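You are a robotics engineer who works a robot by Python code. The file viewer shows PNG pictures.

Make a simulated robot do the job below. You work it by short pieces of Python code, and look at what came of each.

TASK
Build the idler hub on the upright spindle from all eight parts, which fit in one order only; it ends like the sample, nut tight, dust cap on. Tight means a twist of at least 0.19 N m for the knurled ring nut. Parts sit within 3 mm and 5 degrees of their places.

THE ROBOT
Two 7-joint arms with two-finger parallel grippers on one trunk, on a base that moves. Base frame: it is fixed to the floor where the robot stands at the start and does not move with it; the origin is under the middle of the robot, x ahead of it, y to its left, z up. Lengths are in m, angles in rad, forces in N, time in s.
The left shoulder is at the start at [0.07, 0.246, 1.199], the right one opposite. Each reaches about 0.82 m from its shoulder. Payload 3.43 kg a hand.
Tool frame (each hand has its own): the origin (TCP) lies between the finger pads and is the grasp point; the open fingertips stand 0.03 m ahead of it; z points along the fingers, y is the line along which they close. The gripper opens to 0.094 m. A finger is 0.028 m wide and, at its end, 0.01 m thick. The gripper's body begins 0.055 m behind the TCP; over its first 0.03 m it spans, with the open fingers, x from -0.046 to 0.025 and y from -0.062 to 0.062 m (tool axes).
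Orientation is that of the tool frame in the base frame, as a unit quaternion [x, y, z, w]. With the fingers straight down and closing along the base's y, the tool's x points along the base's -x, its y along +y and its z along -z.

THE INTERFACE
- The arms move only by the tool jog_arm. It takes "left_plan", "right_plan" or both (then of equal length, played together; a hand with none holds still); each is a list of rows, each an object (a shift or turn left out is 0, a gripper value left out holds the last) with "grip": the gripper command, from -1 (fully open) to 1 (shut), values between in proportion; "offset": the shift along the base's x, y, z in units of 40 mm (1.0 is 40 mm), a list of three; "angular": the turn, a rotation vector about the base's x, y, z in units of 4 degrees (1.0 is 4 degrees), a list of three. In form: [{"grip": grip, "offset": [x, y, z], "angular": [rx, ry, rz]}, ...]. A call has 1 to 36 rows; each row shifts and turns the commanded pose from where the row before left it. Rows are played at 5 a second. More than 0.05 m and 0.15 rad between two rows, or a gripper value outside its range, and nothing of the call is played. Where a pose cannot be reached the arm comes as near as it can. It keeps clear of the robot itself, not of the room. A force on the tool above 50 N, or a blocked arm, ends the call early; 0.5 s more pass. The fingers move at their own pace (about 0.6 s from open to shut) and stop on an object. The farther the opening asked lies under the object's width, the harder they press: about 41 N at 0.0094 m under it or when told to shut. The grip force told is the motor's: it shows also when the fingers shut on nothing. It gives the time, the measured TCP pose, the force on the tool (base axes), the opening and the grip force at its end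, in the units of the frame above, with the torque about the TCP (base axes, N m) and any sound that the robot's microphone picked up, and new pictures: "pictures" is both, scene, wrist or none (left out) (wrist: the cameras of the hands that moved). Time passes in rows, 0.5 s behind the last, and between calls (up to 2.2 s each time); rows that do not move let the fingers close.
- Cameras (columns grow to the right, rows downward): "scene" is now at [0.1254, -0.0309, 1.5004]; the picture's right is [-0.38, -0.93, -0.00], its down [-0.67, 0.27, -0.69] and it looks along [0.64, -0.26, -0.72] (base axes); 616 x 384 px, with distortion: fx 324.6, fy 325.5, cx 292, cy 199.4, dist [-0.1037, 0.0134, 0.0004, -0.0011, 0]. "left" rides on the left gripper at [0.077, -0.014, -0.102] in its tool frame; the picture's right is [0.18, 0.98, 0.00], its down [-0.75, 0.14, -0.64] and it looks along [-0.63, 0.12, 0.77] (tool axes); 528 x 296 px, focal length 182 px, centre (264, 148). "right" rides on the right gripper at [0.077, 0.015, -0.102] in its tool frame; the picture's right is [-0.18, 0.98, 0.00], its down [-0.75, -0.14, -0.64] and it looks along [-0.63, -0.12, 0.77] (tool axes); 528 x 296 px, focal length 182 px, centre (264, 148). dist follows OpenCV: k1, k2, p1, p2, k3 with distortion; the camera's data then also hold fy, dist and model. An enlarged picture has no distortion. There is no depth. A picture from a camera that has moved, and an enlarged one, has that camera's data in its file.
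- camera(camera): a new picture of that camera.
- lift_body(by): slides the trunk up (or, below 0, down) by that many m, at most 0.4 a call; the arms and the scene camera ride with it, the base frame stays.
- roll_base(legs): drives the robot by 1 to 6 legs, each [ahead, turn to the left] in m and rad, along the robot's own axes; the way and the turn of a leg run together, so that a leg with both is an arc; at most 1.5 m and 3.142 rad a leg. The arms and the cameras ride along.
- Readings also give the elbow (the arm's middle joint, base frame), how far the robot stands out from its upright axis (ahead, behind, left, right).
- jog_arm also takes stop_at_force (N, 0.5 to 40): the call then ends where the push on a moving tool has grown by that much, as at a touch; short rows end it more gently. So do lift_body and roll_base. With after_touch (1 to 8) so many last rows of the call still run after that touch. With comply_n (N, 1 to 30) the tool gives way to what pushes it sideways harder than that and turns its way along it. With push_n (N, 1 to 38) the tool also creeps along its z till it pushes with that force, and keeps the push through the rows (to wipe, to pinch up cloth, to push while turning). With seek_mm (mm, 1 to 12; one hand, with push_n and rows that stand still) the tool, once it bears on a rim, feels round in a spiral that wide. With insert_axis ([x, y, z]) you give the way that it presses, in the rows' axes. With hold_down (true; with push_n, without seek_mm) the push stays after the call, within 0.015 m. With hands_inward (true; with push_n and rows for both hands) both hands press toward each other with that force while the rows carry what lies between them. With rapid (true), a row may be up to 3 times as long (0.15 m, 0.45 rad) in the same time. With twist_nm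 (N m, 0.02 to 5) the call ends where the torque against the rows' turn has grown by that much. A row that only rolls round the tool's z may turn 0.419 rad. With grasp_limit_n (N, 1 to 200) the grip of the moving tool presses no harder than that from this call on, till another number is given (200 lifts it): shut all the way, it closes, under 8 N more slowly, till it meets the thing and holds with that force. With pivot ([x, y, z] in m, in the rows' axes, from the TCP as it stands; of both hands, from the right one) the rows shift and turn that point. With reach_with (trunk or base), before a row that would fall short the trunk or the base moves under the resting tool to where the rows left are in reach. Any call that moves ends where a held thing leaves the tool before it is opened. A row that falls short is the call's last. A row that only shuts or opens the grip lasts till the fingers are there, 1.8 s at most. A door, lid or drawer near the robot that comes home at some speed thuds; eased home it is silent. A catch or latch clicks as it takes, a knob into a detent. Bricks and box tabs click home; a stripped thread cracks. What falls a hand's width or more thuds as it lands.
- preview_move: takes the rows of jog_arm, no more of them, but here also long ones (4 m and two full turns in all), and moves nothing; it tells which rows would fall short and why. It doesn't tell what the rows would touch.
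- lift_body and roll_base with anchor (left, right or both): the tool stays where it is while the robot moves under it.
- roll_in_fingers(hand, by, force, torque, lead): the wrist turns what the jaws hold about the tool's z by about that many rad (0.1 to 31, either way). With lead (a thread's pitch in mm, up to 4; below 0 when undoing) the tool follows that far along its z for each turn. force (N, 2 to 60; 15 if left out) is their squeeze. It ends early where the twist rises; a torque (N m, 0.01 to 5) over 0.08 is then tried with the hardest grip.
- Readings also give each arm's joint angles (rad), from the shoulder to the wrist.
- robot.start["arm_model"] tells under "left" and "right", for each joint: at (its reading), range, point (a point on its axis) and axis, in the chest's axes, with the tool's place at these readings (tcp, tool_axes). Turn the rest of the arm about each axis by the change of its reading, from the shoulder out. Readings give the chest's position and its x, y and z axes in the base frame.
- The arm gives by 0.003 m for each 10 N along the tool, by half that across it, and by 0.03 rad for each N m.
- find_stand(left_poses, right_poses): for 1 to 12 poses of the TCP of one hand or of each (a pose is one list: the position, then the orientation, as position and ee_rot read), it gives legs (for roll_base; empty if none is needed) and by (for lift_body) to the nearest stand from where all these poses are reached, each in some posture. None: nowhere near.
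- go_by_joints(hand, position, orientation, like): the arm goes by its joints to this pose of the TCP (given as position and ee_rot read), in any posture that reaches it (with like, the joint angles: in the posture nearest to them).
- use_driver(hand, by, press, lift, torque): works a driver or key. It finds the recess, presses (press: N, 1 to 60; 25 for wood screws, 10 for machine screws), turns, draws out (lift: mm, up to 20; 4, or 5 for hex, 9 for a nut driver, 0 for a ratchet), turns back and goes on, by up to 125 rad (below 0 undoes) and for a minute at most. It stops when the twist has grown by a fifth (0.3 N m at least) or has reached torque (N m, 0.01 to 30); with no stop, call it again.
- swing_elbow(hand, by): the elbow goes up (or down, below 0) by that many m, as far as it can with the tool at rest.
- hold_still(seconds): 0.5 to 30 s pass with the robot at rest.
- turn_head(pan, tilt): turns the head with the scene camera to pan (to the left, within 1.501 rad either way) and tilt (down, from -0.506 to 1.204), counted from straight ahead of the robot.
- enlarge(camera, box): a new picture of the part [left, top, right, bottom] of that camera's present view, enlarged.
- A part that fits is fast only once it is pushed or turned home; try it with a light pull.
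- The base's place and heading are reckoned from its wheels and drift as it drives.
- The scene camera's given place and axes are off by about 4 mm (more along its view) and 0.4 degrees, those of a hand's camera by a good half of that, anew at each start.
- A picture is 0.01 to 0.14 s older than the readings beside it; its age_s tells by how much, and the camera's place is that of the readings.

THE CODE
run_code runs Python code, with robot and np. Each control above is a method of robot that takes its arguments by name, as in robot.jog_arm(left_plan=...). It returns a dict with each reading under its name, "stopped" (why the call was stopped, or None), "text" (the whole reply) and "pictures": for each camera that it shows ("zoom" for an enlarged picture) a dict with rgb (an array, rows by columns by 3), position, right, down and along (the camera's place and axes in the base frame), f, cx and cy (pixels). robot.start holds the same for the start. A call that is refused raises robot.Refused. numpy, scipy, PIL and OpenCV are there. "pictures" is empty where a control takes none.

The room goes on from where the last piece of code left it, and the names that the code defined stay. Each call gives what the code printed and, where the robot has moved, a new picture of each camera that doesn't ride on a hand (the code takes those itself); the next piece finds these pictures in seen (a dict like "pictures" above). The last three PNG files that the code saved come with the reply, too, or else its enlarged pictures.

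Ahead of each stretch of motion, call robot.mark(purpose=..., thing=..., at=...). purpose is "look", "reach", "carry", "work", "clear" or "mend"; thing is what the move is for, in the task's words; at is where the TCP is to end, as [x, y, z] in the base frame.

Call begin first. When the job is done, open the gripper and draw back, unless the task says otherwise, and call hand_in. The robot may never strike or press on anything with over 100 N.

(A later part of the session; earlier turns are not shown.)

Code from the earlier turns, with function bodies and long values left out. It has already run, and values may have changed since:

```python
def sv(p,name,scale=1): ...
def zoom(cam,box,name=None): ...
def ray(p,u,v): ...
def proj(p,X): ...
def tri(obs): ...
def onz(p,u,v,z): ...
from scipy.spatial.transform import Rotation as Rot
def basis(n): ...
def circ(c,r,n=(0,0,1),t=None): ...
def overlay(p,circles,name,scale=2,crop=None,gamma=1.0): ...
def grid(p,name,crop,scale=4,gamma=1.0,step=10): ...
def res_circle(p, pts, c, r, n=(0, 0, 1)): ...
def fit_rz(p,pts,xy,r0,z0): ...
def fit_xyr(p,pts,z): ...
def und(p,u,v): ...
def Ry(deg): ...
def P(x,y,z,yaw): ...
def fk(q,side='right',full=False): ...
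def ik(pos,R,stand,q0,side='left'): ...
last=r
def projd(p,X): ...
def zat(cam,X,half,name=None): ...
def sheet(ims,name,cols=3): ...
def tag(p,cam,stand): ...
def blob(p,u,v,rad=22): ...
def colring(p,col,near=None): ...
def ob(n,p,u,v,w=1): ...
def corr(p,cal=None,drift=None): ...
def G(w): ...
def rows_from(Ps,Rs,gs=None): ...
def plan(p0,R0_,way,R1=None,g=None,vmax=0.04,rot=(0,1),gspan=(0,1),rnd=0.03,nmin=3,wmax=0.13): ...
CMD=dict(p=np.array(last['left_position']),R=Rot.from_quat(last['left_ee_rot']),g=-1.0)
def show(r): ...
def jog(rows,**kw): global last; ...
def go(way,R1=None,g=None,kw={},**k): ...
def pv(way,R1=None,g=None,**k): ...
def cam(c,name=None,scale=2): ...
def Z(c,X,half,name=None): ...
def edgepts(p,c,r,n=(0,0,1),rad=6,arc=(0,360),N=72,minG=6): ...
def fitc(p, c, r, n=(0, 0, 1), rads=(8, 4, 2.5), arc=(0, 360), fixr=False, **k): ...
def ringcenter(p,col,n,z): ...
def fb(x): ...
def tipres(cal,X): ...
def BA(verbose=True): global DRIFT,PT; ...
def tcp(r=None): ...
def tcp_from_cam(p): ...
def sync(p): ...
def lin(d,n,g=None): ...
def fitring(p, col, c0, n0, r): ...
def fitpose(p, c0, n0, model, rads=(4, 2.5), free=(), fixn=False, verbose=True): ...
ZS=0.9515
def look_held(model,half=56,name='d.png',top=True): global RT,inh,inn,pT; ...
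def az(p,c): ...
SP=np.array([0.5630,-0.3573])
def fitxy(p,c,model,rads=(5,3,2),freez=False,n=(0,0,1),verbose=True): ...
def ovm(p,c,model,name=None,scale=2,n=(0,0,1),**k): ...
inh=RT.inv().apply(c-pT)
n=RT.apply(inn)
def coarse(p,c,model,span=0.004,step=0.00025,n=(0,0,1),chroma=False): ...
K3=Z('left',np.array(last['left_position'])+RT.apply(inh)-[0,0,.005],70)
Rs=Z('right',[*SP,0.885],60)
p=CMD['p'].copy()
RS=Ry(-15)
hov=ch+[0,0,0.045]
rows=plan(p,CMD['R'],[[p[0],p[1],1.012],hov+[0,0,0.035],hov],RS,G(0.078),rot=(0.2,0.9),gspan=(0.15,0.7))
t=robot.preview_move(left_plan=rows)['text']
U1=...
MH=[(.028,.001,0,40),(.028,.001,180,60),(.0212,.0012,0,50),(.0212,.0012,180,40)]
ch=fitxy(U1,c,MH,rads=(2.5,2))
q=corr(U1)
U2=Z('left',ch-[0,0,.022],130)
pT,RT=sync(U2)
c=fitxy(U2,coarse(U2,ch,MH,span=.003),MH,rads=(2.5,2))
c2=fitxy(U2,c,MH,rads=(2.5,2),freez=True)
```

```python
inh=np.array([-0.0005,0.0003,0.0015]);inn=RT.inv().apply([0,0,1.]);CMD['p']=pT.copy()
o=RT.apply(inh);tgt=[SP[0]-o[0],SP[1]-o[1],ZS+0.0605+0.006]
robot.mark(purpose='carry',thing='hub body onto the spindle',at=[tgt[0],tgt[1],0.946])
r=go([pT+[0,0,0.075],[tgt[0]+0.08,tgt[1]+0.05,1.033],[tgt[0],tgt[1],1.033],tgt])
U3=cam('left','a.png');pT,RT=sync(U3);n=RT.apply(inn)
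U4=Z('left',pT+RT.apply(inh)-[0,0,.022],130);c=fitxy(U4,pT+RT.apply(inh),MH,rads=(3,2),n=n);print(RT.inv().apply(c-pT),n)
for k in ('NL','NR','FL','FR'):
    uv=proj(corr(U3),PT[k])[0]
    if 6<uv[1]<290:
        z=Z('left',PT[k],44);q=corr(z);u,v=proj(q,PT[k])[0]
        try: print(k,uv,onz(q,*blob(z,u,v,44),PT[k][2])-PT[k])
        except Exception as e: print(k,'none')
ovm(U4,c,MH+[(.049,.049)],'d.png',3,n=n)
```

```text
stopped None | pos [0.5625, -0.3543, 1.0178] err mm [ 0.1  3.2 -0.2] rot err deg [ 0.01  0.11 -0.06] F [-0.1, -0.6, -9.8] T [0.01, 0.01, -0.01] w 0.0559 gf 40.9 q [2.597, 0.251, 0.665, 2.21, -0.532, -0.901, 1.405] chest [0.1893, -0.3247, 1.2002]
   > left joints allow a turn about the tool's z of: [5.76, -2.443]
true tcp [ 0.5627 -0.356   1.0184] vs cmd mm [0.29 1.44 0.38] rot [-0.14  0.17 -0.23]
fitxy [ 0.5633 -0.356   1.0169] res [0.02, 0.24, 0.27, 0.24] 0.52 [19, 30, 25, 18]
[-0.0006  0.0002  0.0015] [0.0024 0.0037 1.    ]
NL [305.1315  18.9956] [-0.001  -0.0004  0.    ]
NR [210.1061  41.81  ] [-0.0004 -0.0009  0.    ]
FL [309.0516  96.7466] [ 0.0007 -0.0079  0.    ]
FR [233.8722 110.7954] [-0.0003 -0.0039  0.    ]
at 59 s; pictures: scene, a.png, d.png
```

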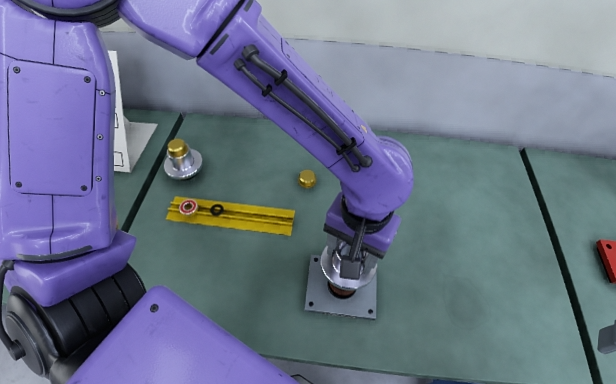

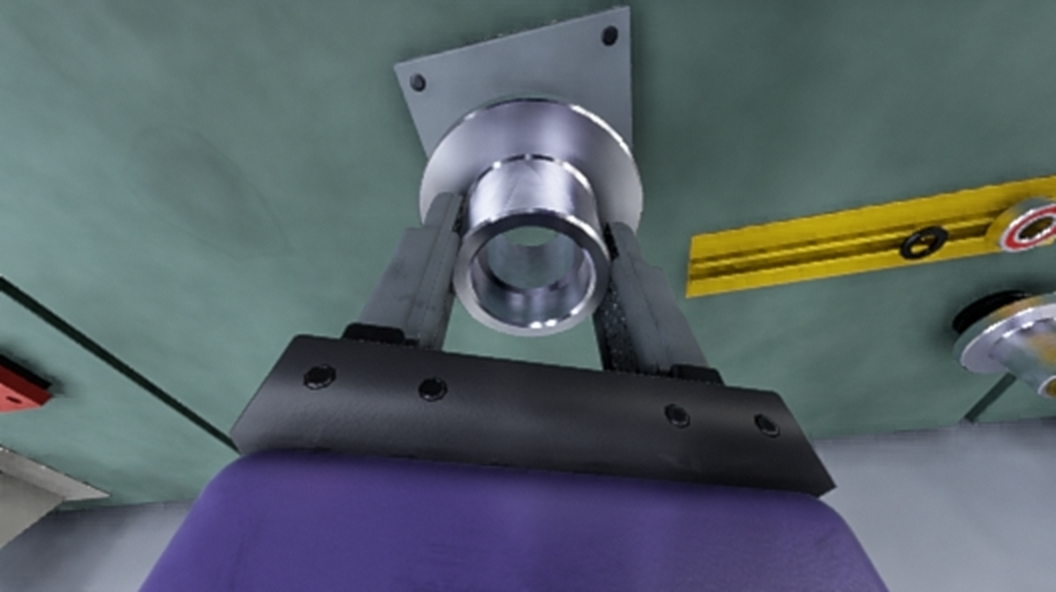

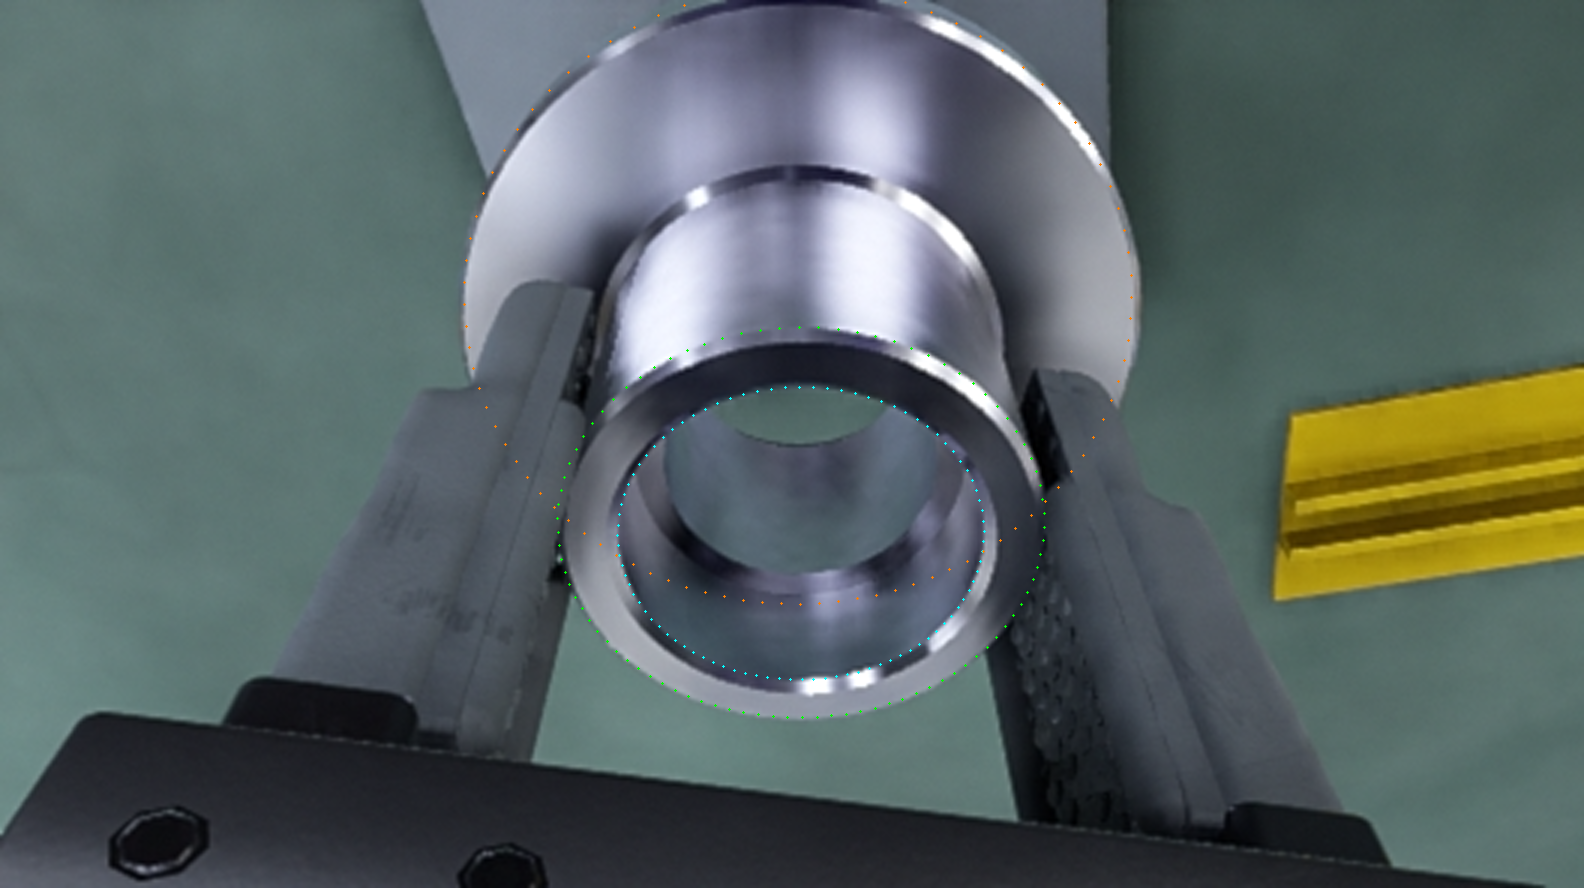

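```python
CMD['p']=pT.copy();p=pT+[-0.0006,-0.0012,0];p[2]=0.9585
r=go([p],Rot.from_rotvec(np.cross(n,[0,0,1])*0.5)*CMD['R'],vmax=0.014)
U4=Z('left',CMD['p']+RT.apply(inh),76);pT,RT=sync(U4);n=RT.apply(inn)
c=fitxy(U4,pT+RT.apply(inh),MH,rads=(3,2),n=n);print(RT.inv().apply(c-pT),n)
MT=[(.00666,0,0,180)]
ct=fitxy(U4,coarse(U4,[*SP,ZS],MT),MT,rads=(3,2));ct2=fitxy(U4,ct,MT,rads=(3,2),freez=True)
Rs=Z('right',[*SP,0.885],60)
sheet([overlay(corr(U4),[(c-n*.001,.028),(ct,.00666),([*c[:2],ZS],.00666)],None),overlay(corr(Rs),[([*SP,0.8933+.005],.0495),([*SP,0.8933+.016],.0495),([*SP,ZS-.0885],.03)],None)],'d.png',1)
```

```text
stopped None | pos [0.5621, -0.3569, 0.9578] err mm [-0.   0.3 -0.7] rot err deg [ 0.01  0.05 -0.17] F [0.4, -0.3, -9.7] T [0.0, -0.04, 0.01] w 0.0559 gf 41.1 q [2.475, 0.129, 0.597, 2.192, -0.679, -0.702, 1.422] chest [0.1893, -0.3249, 1.1998]
   > left joints allow a turn about the tool's z of: [5.061, -2.269]
true tcp [ 0.5619 -0.3573  0.9583] vs cmd mm [-0.27 -0.12 -0.22] rot [ 0.08  0.29 -0.08]
fitxy [ 0.5626 -0.3572  0.9568] res [0.42, 0.47, -0.2, -0.02] 0.71 [20, 30, 25, 19]
[-0.0007  0.0003  0.0015] [ 0.0032 -0.002   1.    ]
fitxy [ 0.5628 -0.3574  0.9515] res [-0.02] 0.74 [90]
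fitxy [ 0.563  -0.3574  0.9512] res [0.0] 0.69 [90]
at 61 s; pictures: scene, d.png
```

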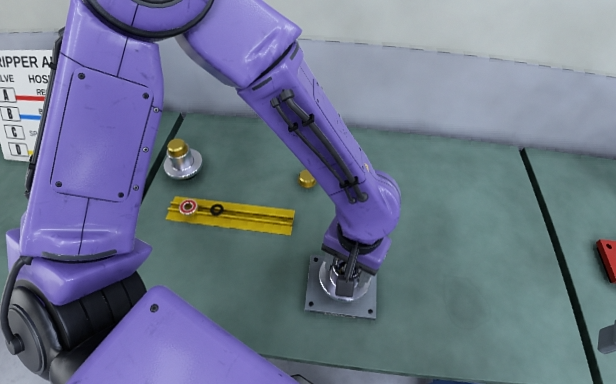

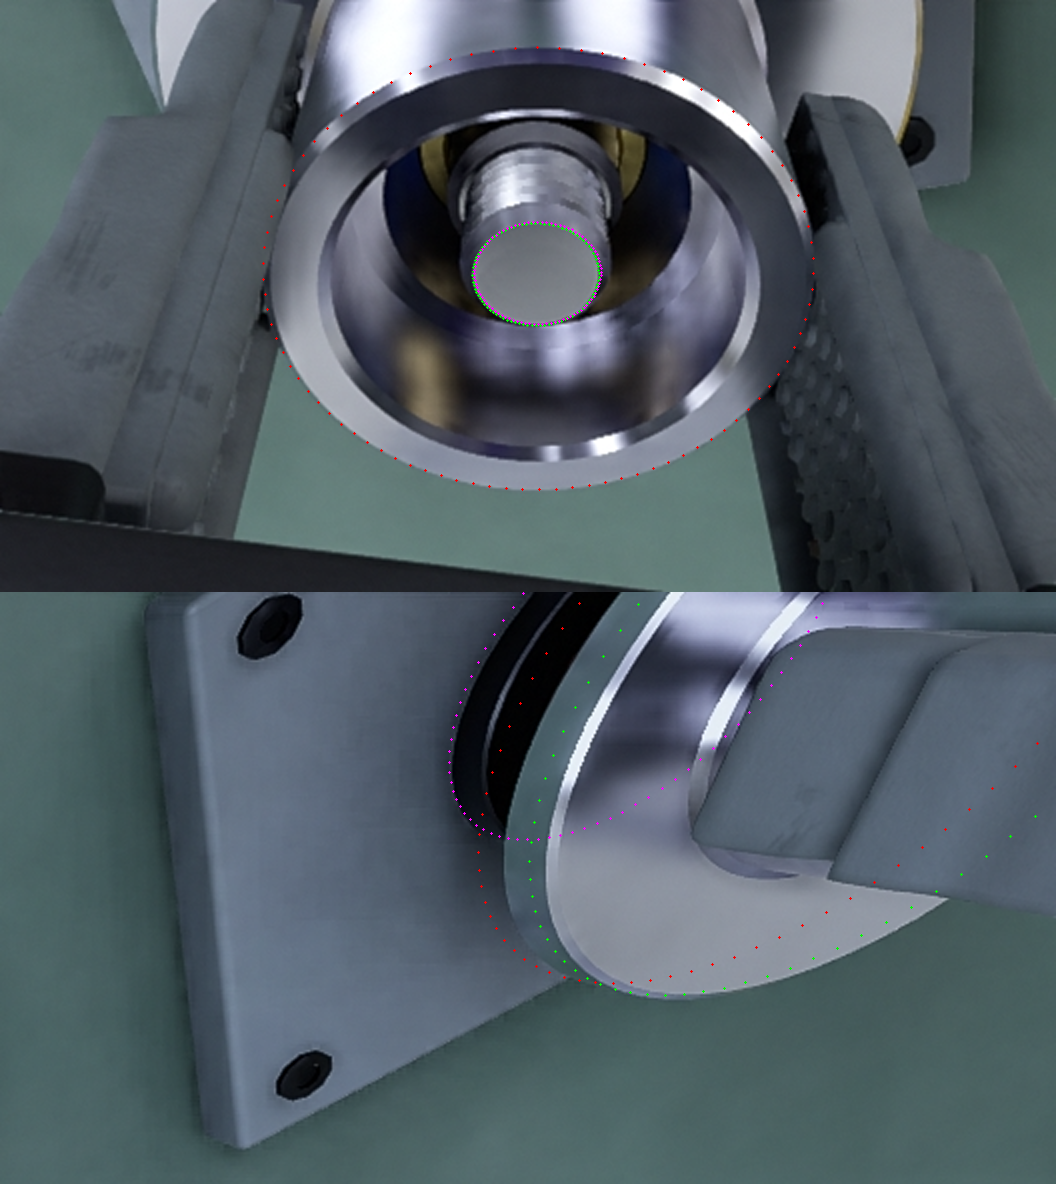

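```python
CMD['p']=pT.copy()
r=jog(lin([0.0003,-0.0002,-0.002],1)+lin([0,0,-0.018],6),stop_at_force=20)
U5=Z('left',np.array(last['left_position'])+RT.apply(inh),76);pT,RT=sync(U5);n=RT.apply(inn)
c=fitxy(U5,pT+RT.apply(inh),MH,rads=(3,2),n=n);print(RT.inv().apply(c-pT),n)
ct=fitxy(U5,coarse(U5,[*SP,ZS],MT),MT,rads=(3,2));ct2=fitxy(U5,ct,MT,rads=(3,2),freez=True)
Rs=Z('right',[*SP,0.885],60)
sheet([overlay(corr(U5),[(c-n*.001,.028),(ct,.00666),([*c[:2],ZS],.00666)],None),overlay(corr(Rs),[],None)],'d.png',1)
```

```text
stopped stopped in row 7 (left hand): the force on the tool changed by as much as was asked; the commanded pose now lies on the row's line, as far along as the tool got | pos [0.5626, -0.3558, 0.9461] err mm [0.4 1.7 7.8] rot err deg [-0.1   0.07 -0.29] F [0.0, -0.2, -9.1] T [-0.02, -0.02, 0.0] w 0.0559 gf 40.4 q [2.45, 0.099, 0.578, 2.182, -0.7, -0.66, 1.419] chest [0.1898, -0.3241, 1.2008]
   > left joints allow a turn about the tool's z of: [5.061, -2.094]
   > stopped in row 7 (left hand): the force on the tool changed by as much as was asked; the commanded pose now lies on the row's line, as far along as the tool got
true tcp [ 0.5626 -0.3577  0.9447] vs cmd mm [ 0.48 -0.18  6.41] rot [-0.03  0.29 -0.29]
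fitxy [ 0.5634 -0.3576  0.9432] res [0.22, 0.43, 0.05, -0.07] 0.62 [20, 30, 25, 20]
[-0.0007  0.0003  0.0015] [ 0.0032 -0.0001  1.    ]
fitxy [ 0.5621 -0.3573  0.9515] res [-0.59] 0.74 [86]
fitxy [ 0.5636 -0.3574  0.9497] res [0.05] 0.34 [86]
at 64 s; pictures: scene, d.png
```

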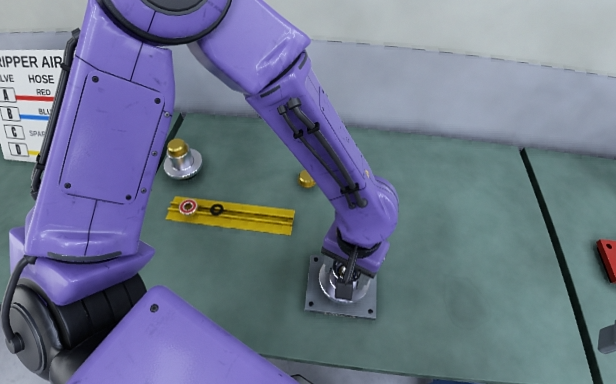

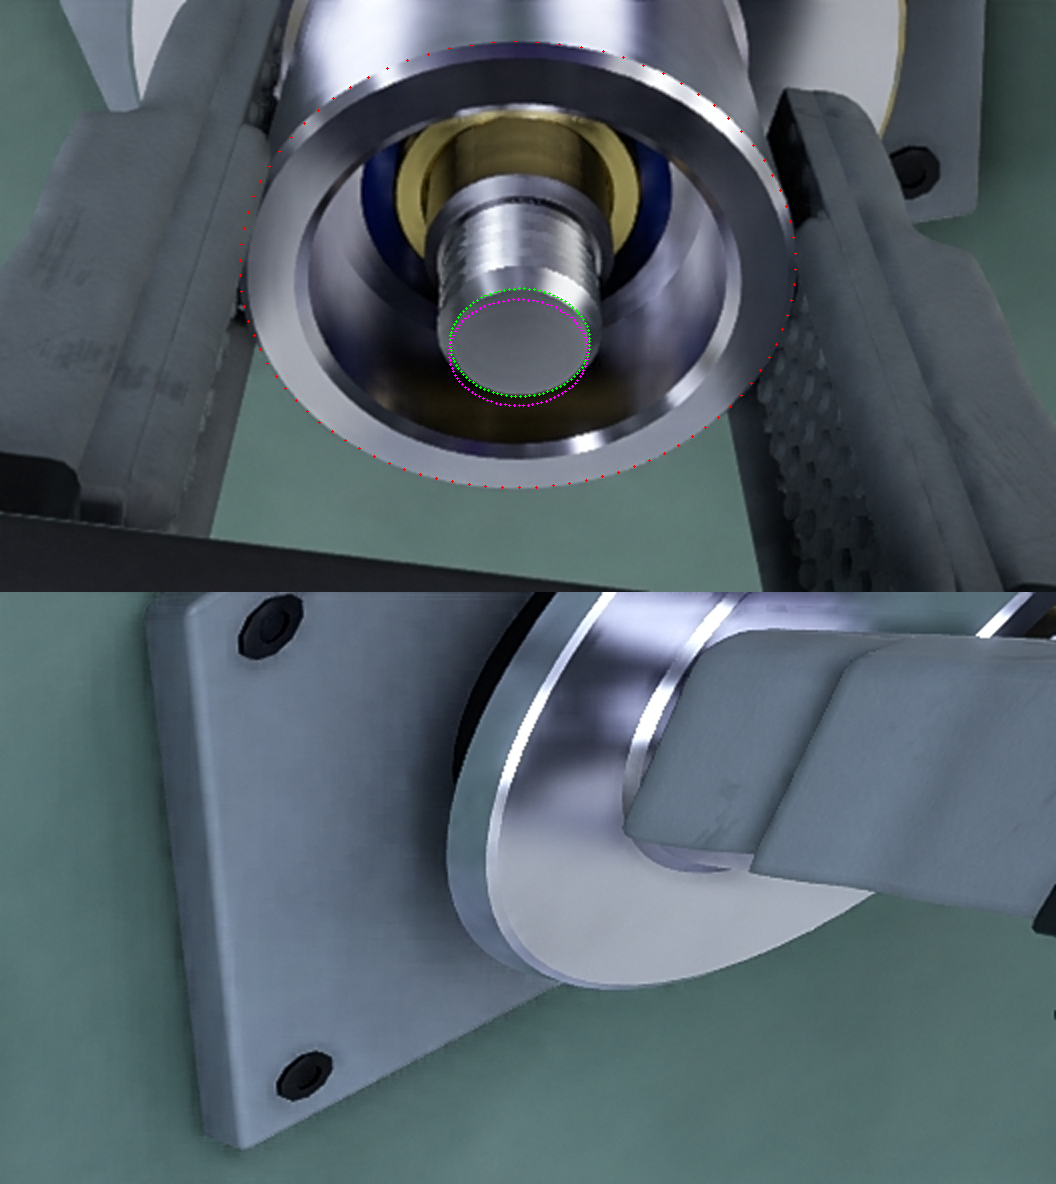

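```python
CMD['p']=np.array([0.5624,-0.3571,0.9461])
r=jog(lin([0,0,-0.002],1))
p=np.array([0.5624,-0.3571,0.9448]);CMD['p']=p.copy()
RS=Ry(-15);cr=PT['red'].copy();hov=cr+[0,0,0.055]
CMD['g']=G(0.068)
rows=plan(p,CMD['R'],[[p[0],p[1],1.015],hov+[0,0,0.05],hov],RS,G(0.060),rot=(0.2,0.9),gspan=(0.25,0.7))
t=robot.preview_move(left_plan=rows)['text'];print(len(rows),t)
if 'every row' in t:
    robot.mark(purpose='clear',thing='hub body on the spindle',at=[p[0],p[1],1.0])
    r=jog([{'grip':G(0.068)}])
    robot.mark(purpose='reach',thing='red outer bearing on the rack',at=list(cr+[0,0,0.025]))
    r=jog(rows)
    V1=Z('left',cr,50);pT,RT=sync(V1);q=corr(V1)
    rc=ringcenter(V1,'red',[0,0,1],cr[2]);print(rc)
    overlay(q,[(rc[1],rc[2]),(rc[1],.0128),(rc[1]-[0,0,.001],.021),(rc[1]-[0,0,.011],.021)],'d.png',3)
    Sh=Z('scene',[*SP,.91],56,'b.png')
```

```text
stopped None | pos [0.5624, -0.3558, 0.9461] err mm [0.  1.3 2. ] rot err deg [-0.12 -0.04 -0.17] F [2.1, -0.4, -3.0] T [-0.02, 0.02, -0.01] w 0.0559 gf 41.2 q [2.452, 0.096, 0.576, 2.183, -0.703, -0.653, 1.421] chest [0.1898, -0.3242, 1.2011]
   > left joints allow a turn about the tool's z of: [5.061, -2.094]
16 every row is in reach
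stopped None | pos [0.5626, -0.3565, 0.9451] err mm [0.2 0.6 0.3] rot err deg [-0.1   0.07 -0.29] F [-0.7, 0.8, -0.1] T [-0.03, -0.02, 0.0] w 0.068 gf 0.1 q [2.45, 0.096, 0.578, 2.18, -0.698, -0.656, 1.417] chest [0.1894, -0.3242, 1.2011]
   > left_mean force: [0.01, 0.09, -2.28]
   > right_mean force: [-0.12, 0.17, -0.07]
   > left joints allow a turn about the tool's z of: [5.061, -2.094]
stopped None | pos [0.6529, 0.0248, 0.9271] err mm [-0.6  0.8 -1.3] rot err deg [ 0.01  0.11 -0.06] F [-0.6, -0.1, 0.3] T [0.0, 0.0, 0.01] w 0.0603 gf 0.1 q [2.765, 0.571, -0.579, 2.121, -0.415, -0.51, -0.082] chest [0.1893, -0.3241, 1.1994]
   > left joints allow a turn about the tool's z of: [3.316, -4.189]
true tcp [0.6521 0.0228 0.9265] vs cmd mm [-1.4  -1.18 -1.86] rot [ 0.05  0.2  -0.01]
(array([265.1122, 144.7292]), array([0.6523, 0.0233, 0.8734]), np.float64(0.017966610494780606), np.float64(0.14993361347243464))
at 69 s; pictures: scene, d.png, b.png
```

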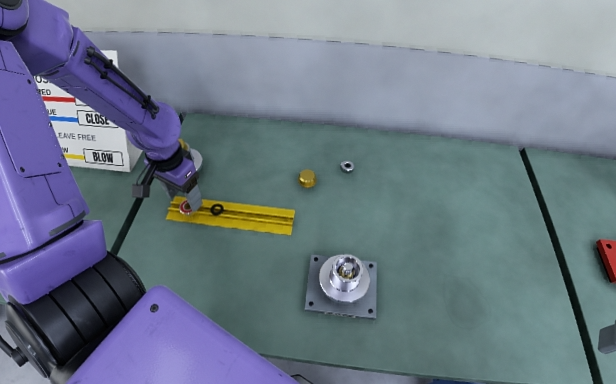

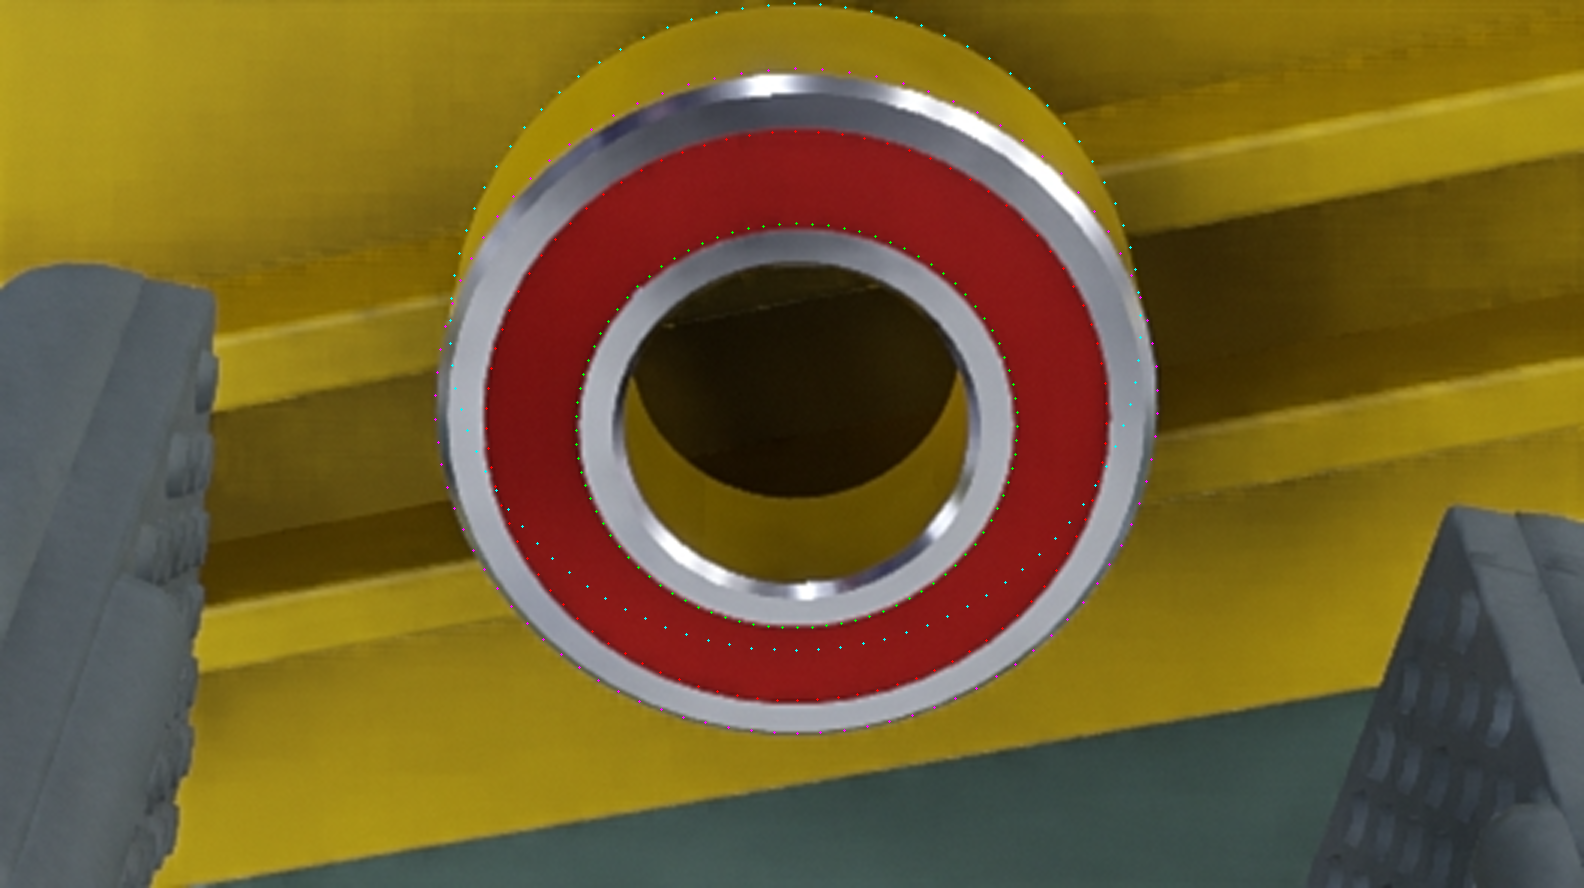

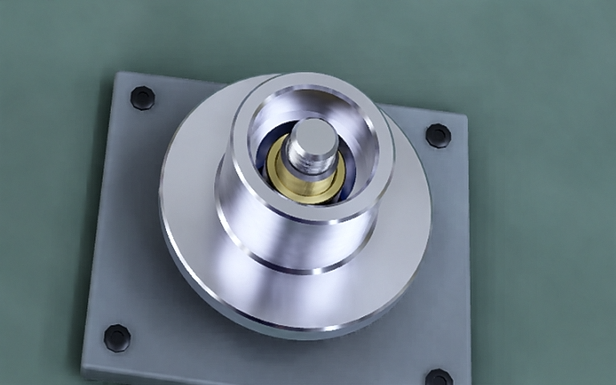

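```python
mr=[(.01797,0,0,180),(.01265,0,0,180),(.0208,.001,90,25),(.0208,.001,-90,25)]
c,n,rr=fitpose(V1,rc[1],[0,0,1],mr,free=(0,1));k=.021/.0208;print(rr*k)
k=.018247/rr[0];MR=[(rr[0]*k,0,0,180),(rr[1]*k,0,0,180)]
c=q['position']+(c-q['position'])*k;c=fitxy(V1,c,MR,freez=True);cr=c.copy()
CMD['p']=pT.copy()
r=go([cr+[0,0,0.0250]],g=G(0.054),vmax=0.014)
V2=Z('left',cr,56);pT,RT=sync(V2);c=fitxy(V2,coarse(V2,cr,MR,chroma=True),MR,freez=True);rel=RT.inv().apply(c-pT);print('rel',rel)
if abs(rel[1])<0.002 and abs(rel[0])<0.003 and 0.0238<rel[2]<0.0256:
    r=jog([{'grip':1.0}],grasp_limit_n=40)
    V3=Z('left',cr,56,'a.png');pT,RT=sync(V3);c,n,_=fitpose(V3,coarse(V3,c,MR,chroma=True),[0,0,1],MR);inh=RT.inv().apply(c-pT);inn=RT.inv().apply(n);print('rel',inh,inn)
Z('scene',cr,44,'b.png')
```

```text
fit [0.6536 0.0232 0.871 ] [ 0.0003 -0.0013  1.    ] radii [18.4517 12.8048 20.8    20.8   ] res 0.04 0.29 [90, 90, 12, 12]
[0.0186 0.0129 0.021  0.021 ]
fitxy [0.6527 0.0233 0.8727] res [0.0, 0.0] 0.25 [90, 90]
stopped None | pos [0.6531, 0.0242, 0.8997] err mm [0.4 0.9 2. ] rot err deg [ 0.01  0.11 -0.06] F [0.1, 0.3, -0.5] T [-0.01, 0.03, 0.0] w 0.0542 gf 0.1 q [2.658, 0.604, -0.545, 2.087, -0.447, -0.433, -0.086] chest [0.1894, -0.3241, 1.1994]
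   > left joints allow a turn about the tool's z of: [3.491, -4.363]
true tcp [0.653  0.0234 0.8983] vs cmd mm [0.26 0.11 0.69] rot [ 0.09  0.25 -0.03]
fitxy [0.6528 0.0236 0.8727] res [0.0, 0.0] 0.25 [90, 90]
rel [0.0001 0.0002 0.0257]
at 70 s; pictures: scene, b.png
```

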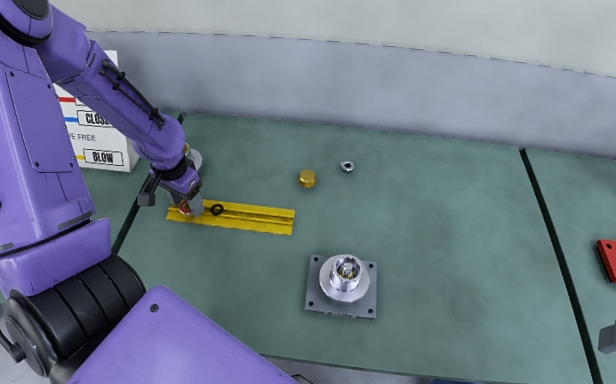

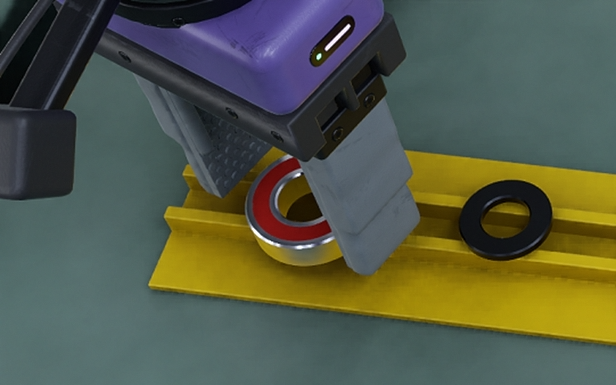

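```python
r=jog(lin([0,0,-0.0012],1,G(0.049))+[{'grip':1.0}],grasp_limit_n=40)
V3=Z('left',cr,56,'a.png');pT,RT=sync(V3);c,n,_=fitpose(V3,coarse(V3,c,MR,chroma=True),[0,0,1],MR);inh=RT.inv().apply(c-pT);inn=RT.inv().apply(n);print('rel',inh,inn)
Z('scene',cr,44,'b.png')
```

```text
stopped None | pos [0.6532, 0.0232, 0.8977] err mm [ 0.5 -0.1  1.2] rot err deg [ 0.01  0.11 -0.06] F [-0.5, 0.5, 2.9] T [0.0, 0.06, 0.0] w 0.0407 gf 40.7 q [2.655, 0.606, -0.543, 2.086, -0.447, -0.431, -0.087] chest [0.1889, -0.3242, 1.1994]
   > left joints allow a turn about the tool's z of: [3.491, -4.363]
true tcp [0.6541 0.0229 0.8981] vs cmd mm [ 1.32 -0.35  1.62] rot [ 0.06  0.16 -0.02]
fit [0.6539 0.0233 0.873 ] [-0.0014  0.      1.    ] radii [18.247  12.6628] res 0.01 0.26 [90, 90]
rel [0.0002 0.0003 0.0251] [ 0.0044 -0.0001 -1.    ]
at 71 s; pictures: scene, a.png, b.png
```

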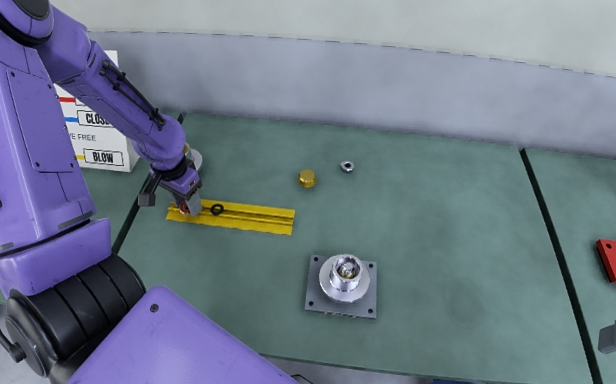

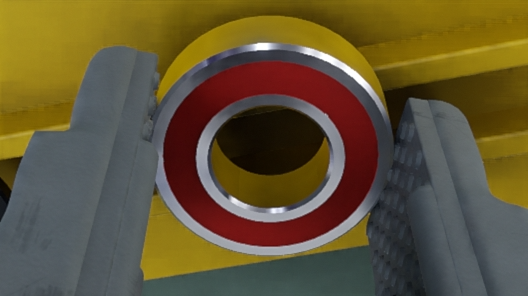

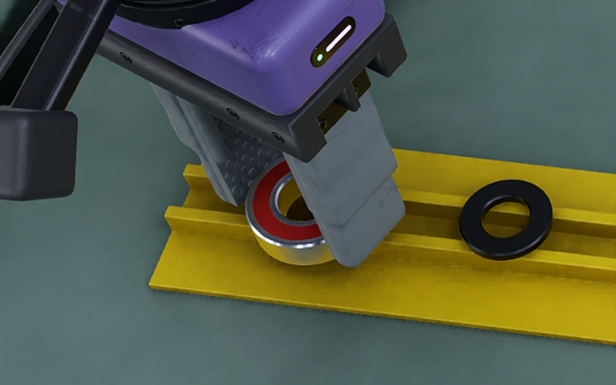

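```python
CMD['p']=np.array([0.6532,0.0232,0.8972])
o=RS.apply(inh);tgt=[SP[0]-o[0],SP[1]-o[1],ZS+0.0371+0.005]
robot.mark(purpose='carry',thing='red outer bearing into the hub',at=[tgt[0],tgt[1],0.975])
r=go([CMD['p']+[0,0,0.06],[tgt[0]+0.015,tgt[1]+0.07,1.01],[tgt[0],tgt[1],1.01],tgt])
V4=Z('left',CMD['p']+RS.apply(inh)-[0,0,.014],76);pT,RT=sync(V4)
c,n,_=fitpose(V4,pT+RT.apply(inh),RT.apply(inn),MR);inh=RT.inv().apply(c-pT);inn=RT.inv().apply(n);print('rel',inh,inn)
ZH=ZS-0.0072
MHo=[(.028,.001,0,100)]
chh=fitxy(V4,coarse(V4,[*SP,ZH],MHo,span=.0025),MHo,rads=(2.5,2));print('bearing bottom',c-n*.012)
overlay(corr(V4),[(c,MR[0][0],n),(chh-[0,0,.001],.028),(chh-[0,0,.0012],.0212),([*(c-n*.012)[:2],ZH-.001],.028)],'d.png',3)
```

```text
stopped None | pos [0.5634, -0.3554, 0.9929] err mm [ 0.3  2.2 -0.7] rot err deg [ 0.13  0.1  -0.06] F [0.2, -0.3, 0.2] T [0.01, -0.02, -0.02] w 0.0407 gf 40.8 q [2.784, -0.188, 0.466, 2.201, 0.162, -0.63, 0.71] chest [0.1894, -0.3241, 1.1997]
   > left joints allow a turn about the tool's z of: [5.061, -0.698]
true tcp [ 0.5639 -0.3579  0.9926] vs cmd mm [ 0.8  -0.31 -0.97] rot [ 0.11  0.27 -0.04]
fit [ 0.5637 -0.3576  0.9676] [ 0.0005 -0.0014  1.    ] radii [18.247  12.6628] res 0.22 0.28 [90, 90]
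rel [0.0001 0.0003 0.025 ] [ 0.0041 -0.0005 -1.    ]
fitxy [ 0.5635 -0.3583  0.9443] res [-0.11] 0.44 [42]
bearing bottom [ 0.5637 -0.3576  0.9556]
at 74 s; pictures: scene, d.png
```

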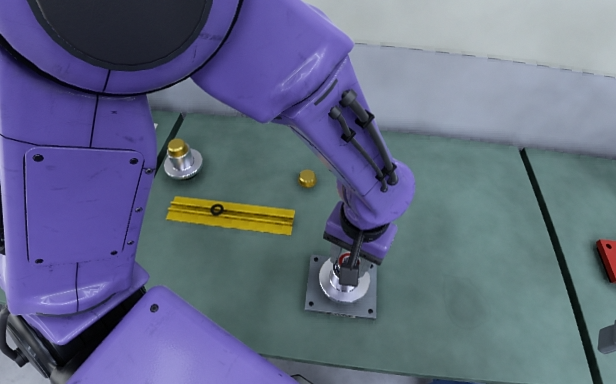

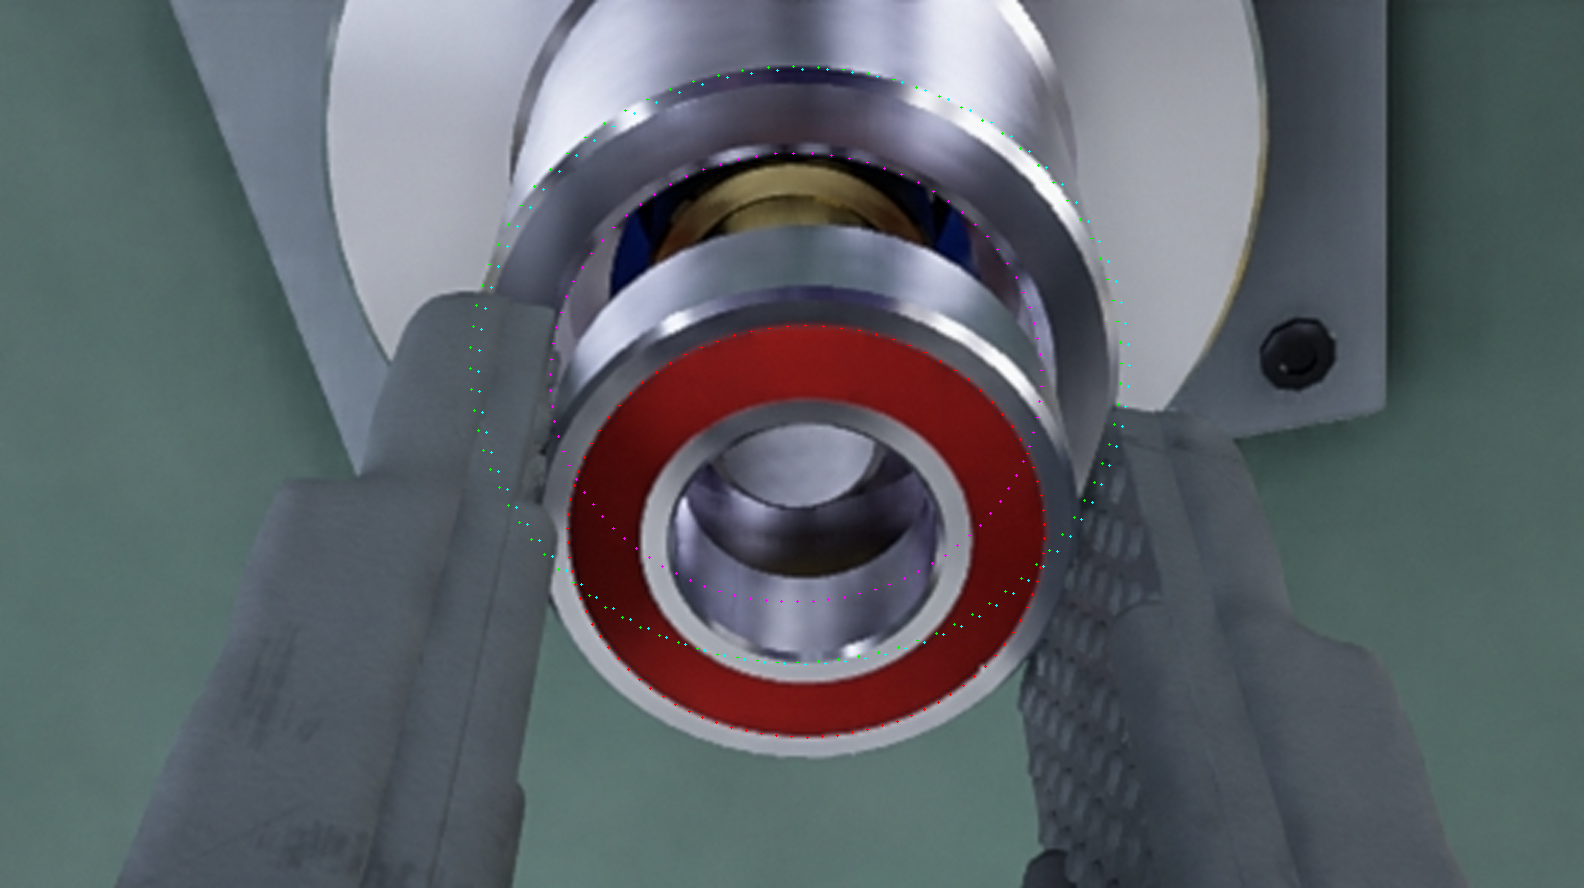

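```python
CMD['p']=pT.copy()
r=jog(lin([-0.0002,-0.0007,-0.004],1)+lin([0,0,-0.018],6),stop_at_force=8)
V5=Z('left',np.array(last['left_position'])+RS.apply(inh)-[0,0,.004],70);pT,RT=sync(V5)
c,n,_=fitpose(V5,pT+RT.apply(inh),RT.apply(inn),MR);print('rel',RT.inv().apply(c-pT),RT.inv().apply(n))
ct=fitxy(V5,coarse(V5,[*c[:2],ZS],MT,span=.002),MT,rads=(3,2),freez=True)
overlay(corr(V5),[(c,MR[0][0],n),([*c[:2],ZH-.001],.028),(ct,.00666)],'d.png',3)
```

```text
stopped stopped in row 7 (left hand): the force on the tool changed by as much as was asked; the commanded pose now lies on the row's line, as far along as the tool got | pos [0.5631, -0.3565, 0.9737] err mm [-0.6  2.1  3.1] rot err deg [ 0.   -0.   -0.06] F [0.8, 0.3, 0.6] T [0.0, -0.02, 0.02] w 0.0407 gf 41.0 q [2.714, -0.18, 0.468, 2.194, 0.061, -0.571, 0.77] chest [0.1895, -0.323, 1.1993]
   > left joints allow a turn about the tool's z of: [5.061, -0.524]
   > stopped in row 7 (left hand): the force on the tool changed by as much as was asked; the commanded pose now lies on the row's line, as far along as the tool got
true tcp [ 0.5633 -0.3577  0.9757] vs cmd mm [-0.37  0.94  5.09] rot [0.07 0.2  0.11]
fit [ 0.5632 -0.3574  0.9507] [-0.0005 -0.0019  1.    ] radii [18.247  12.6628] res 0.22 0.26 [90, 90]
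rel [0.0001 0.0003 0.025 ] [ 0.0037 -0.0016 -1.    ]
fitxy [ 0.5636 -0.3571  0.9507] res [-0.02] 0.27 [90]
at 77 s; pictures: scene, d.png
```

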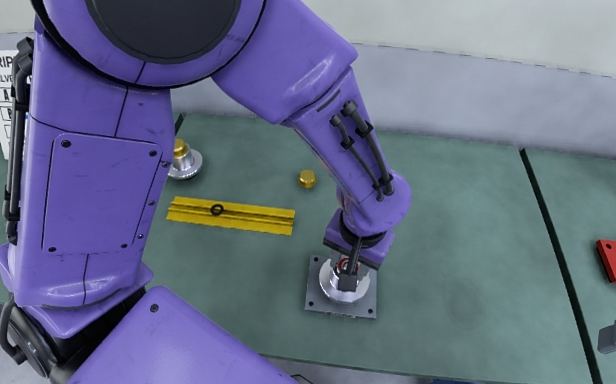

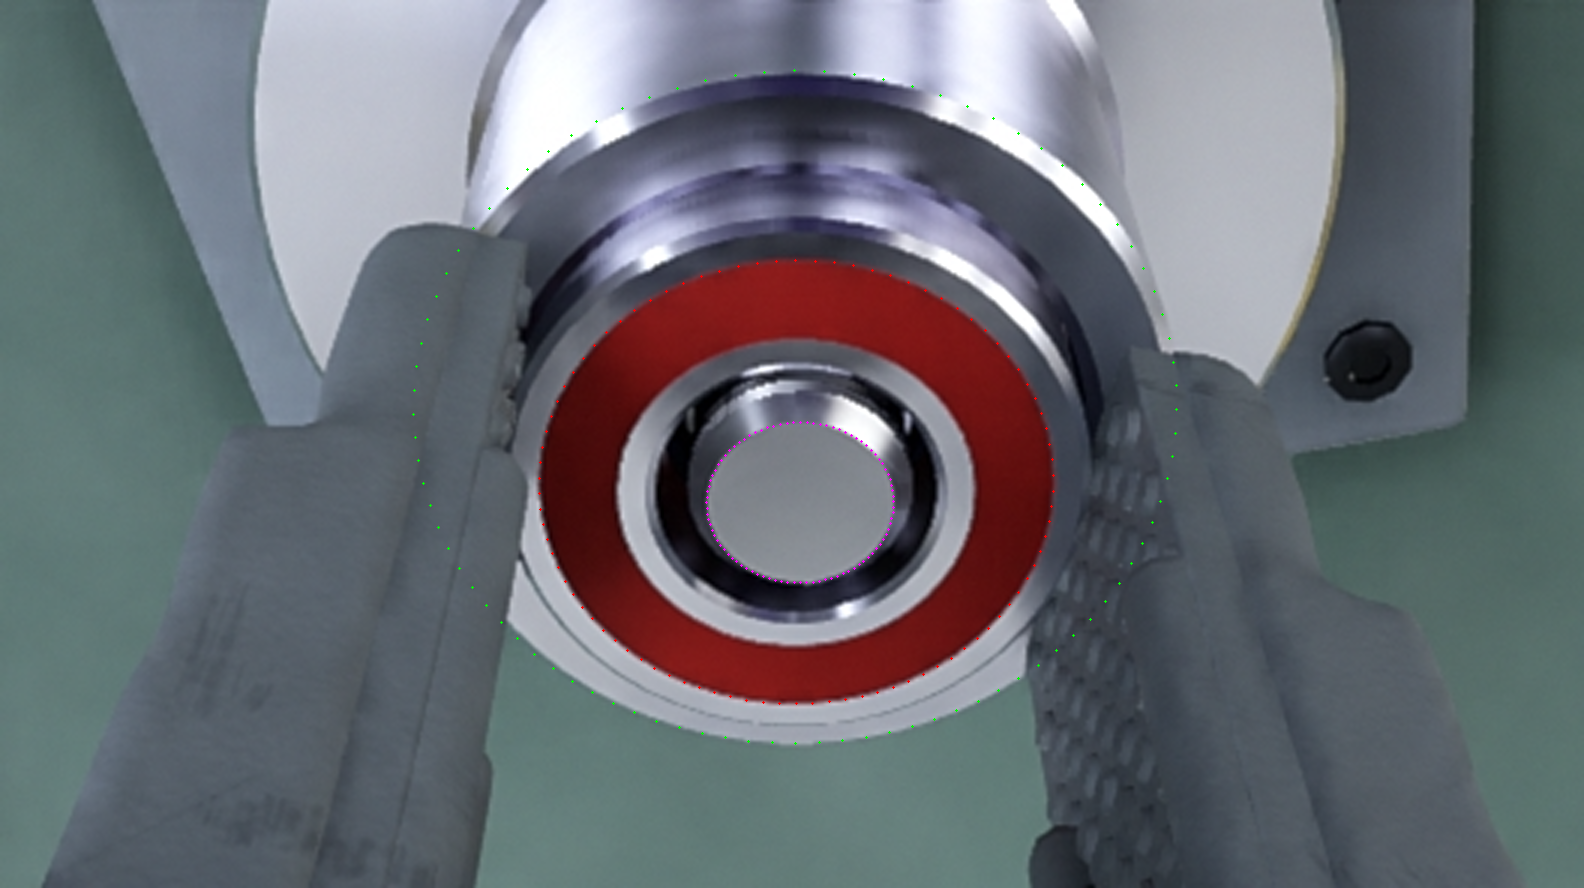

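```python
CMD['p']=np.array([0.5631,-0.3573,0.9750])
robot.mark(purpose='clear',thing='red outer bearing in the hub',at=list(CMD['p']))
r=jog([{'grip':G(0.050)}])
V6=Z('left',[*SP,0.94],70);pT,RT=sync(V6)
MRs=[(MR[0][0],0,180,120),(MR[1][0],0,0,110)]
c,n,_=fitpose(V6,coarse(V6,[*SP,0.9383],MRs,span=.006,chroma=True),[0,0,1],MRs)
ct=fitxy(V6,coarse(V6,[*SP,ZS],MT,span=.002),MT,rads=(3,2),freez=True)
overlay(corr(V6),[(c,MR[0][0],n),(c,MR[1][0],n),(ct,.00666)],'d.png',3)
```

```text
stopped None | pos [0.5633, -0.3567, 0.9737] err mm [ 0.2  0.6 -1.3] rot err deg [ 0.   -0.   -0.06] F [0.0, -0.5, 1.9] T [-0.01, -0.02, 0.03] w 0.05 gf 0.6 q [2.712, -0.18, 0.466, 2.192, 0.059, -0.569, 0.768] chest [0.188, -0.3253, 1.2011]
   > left_mean force: [-0.1, -0.2, 0.85]
   > right_mean force: [0.07, 0.06, -0.11]
   > left joints allow a turn about the tool's z of: [5.061, -0.524]
true tcp [ 0.5635 -0.3579  0.9757] vs cmd mm [ 0.43 -0.57  0.74] rot [0.04 0.19 0.1 ]
fit [ 0.5631 -0.357   0.9386] [0.0125 0.0021 0.9999] radii [18.247  12.6628] res 0.23 0.52 [60, 55]
fitxy [ 0.5638 -0.3572  0.9505] res [0.01] 0.3 [89]
at 78 s; pictures: scene, d.png
```

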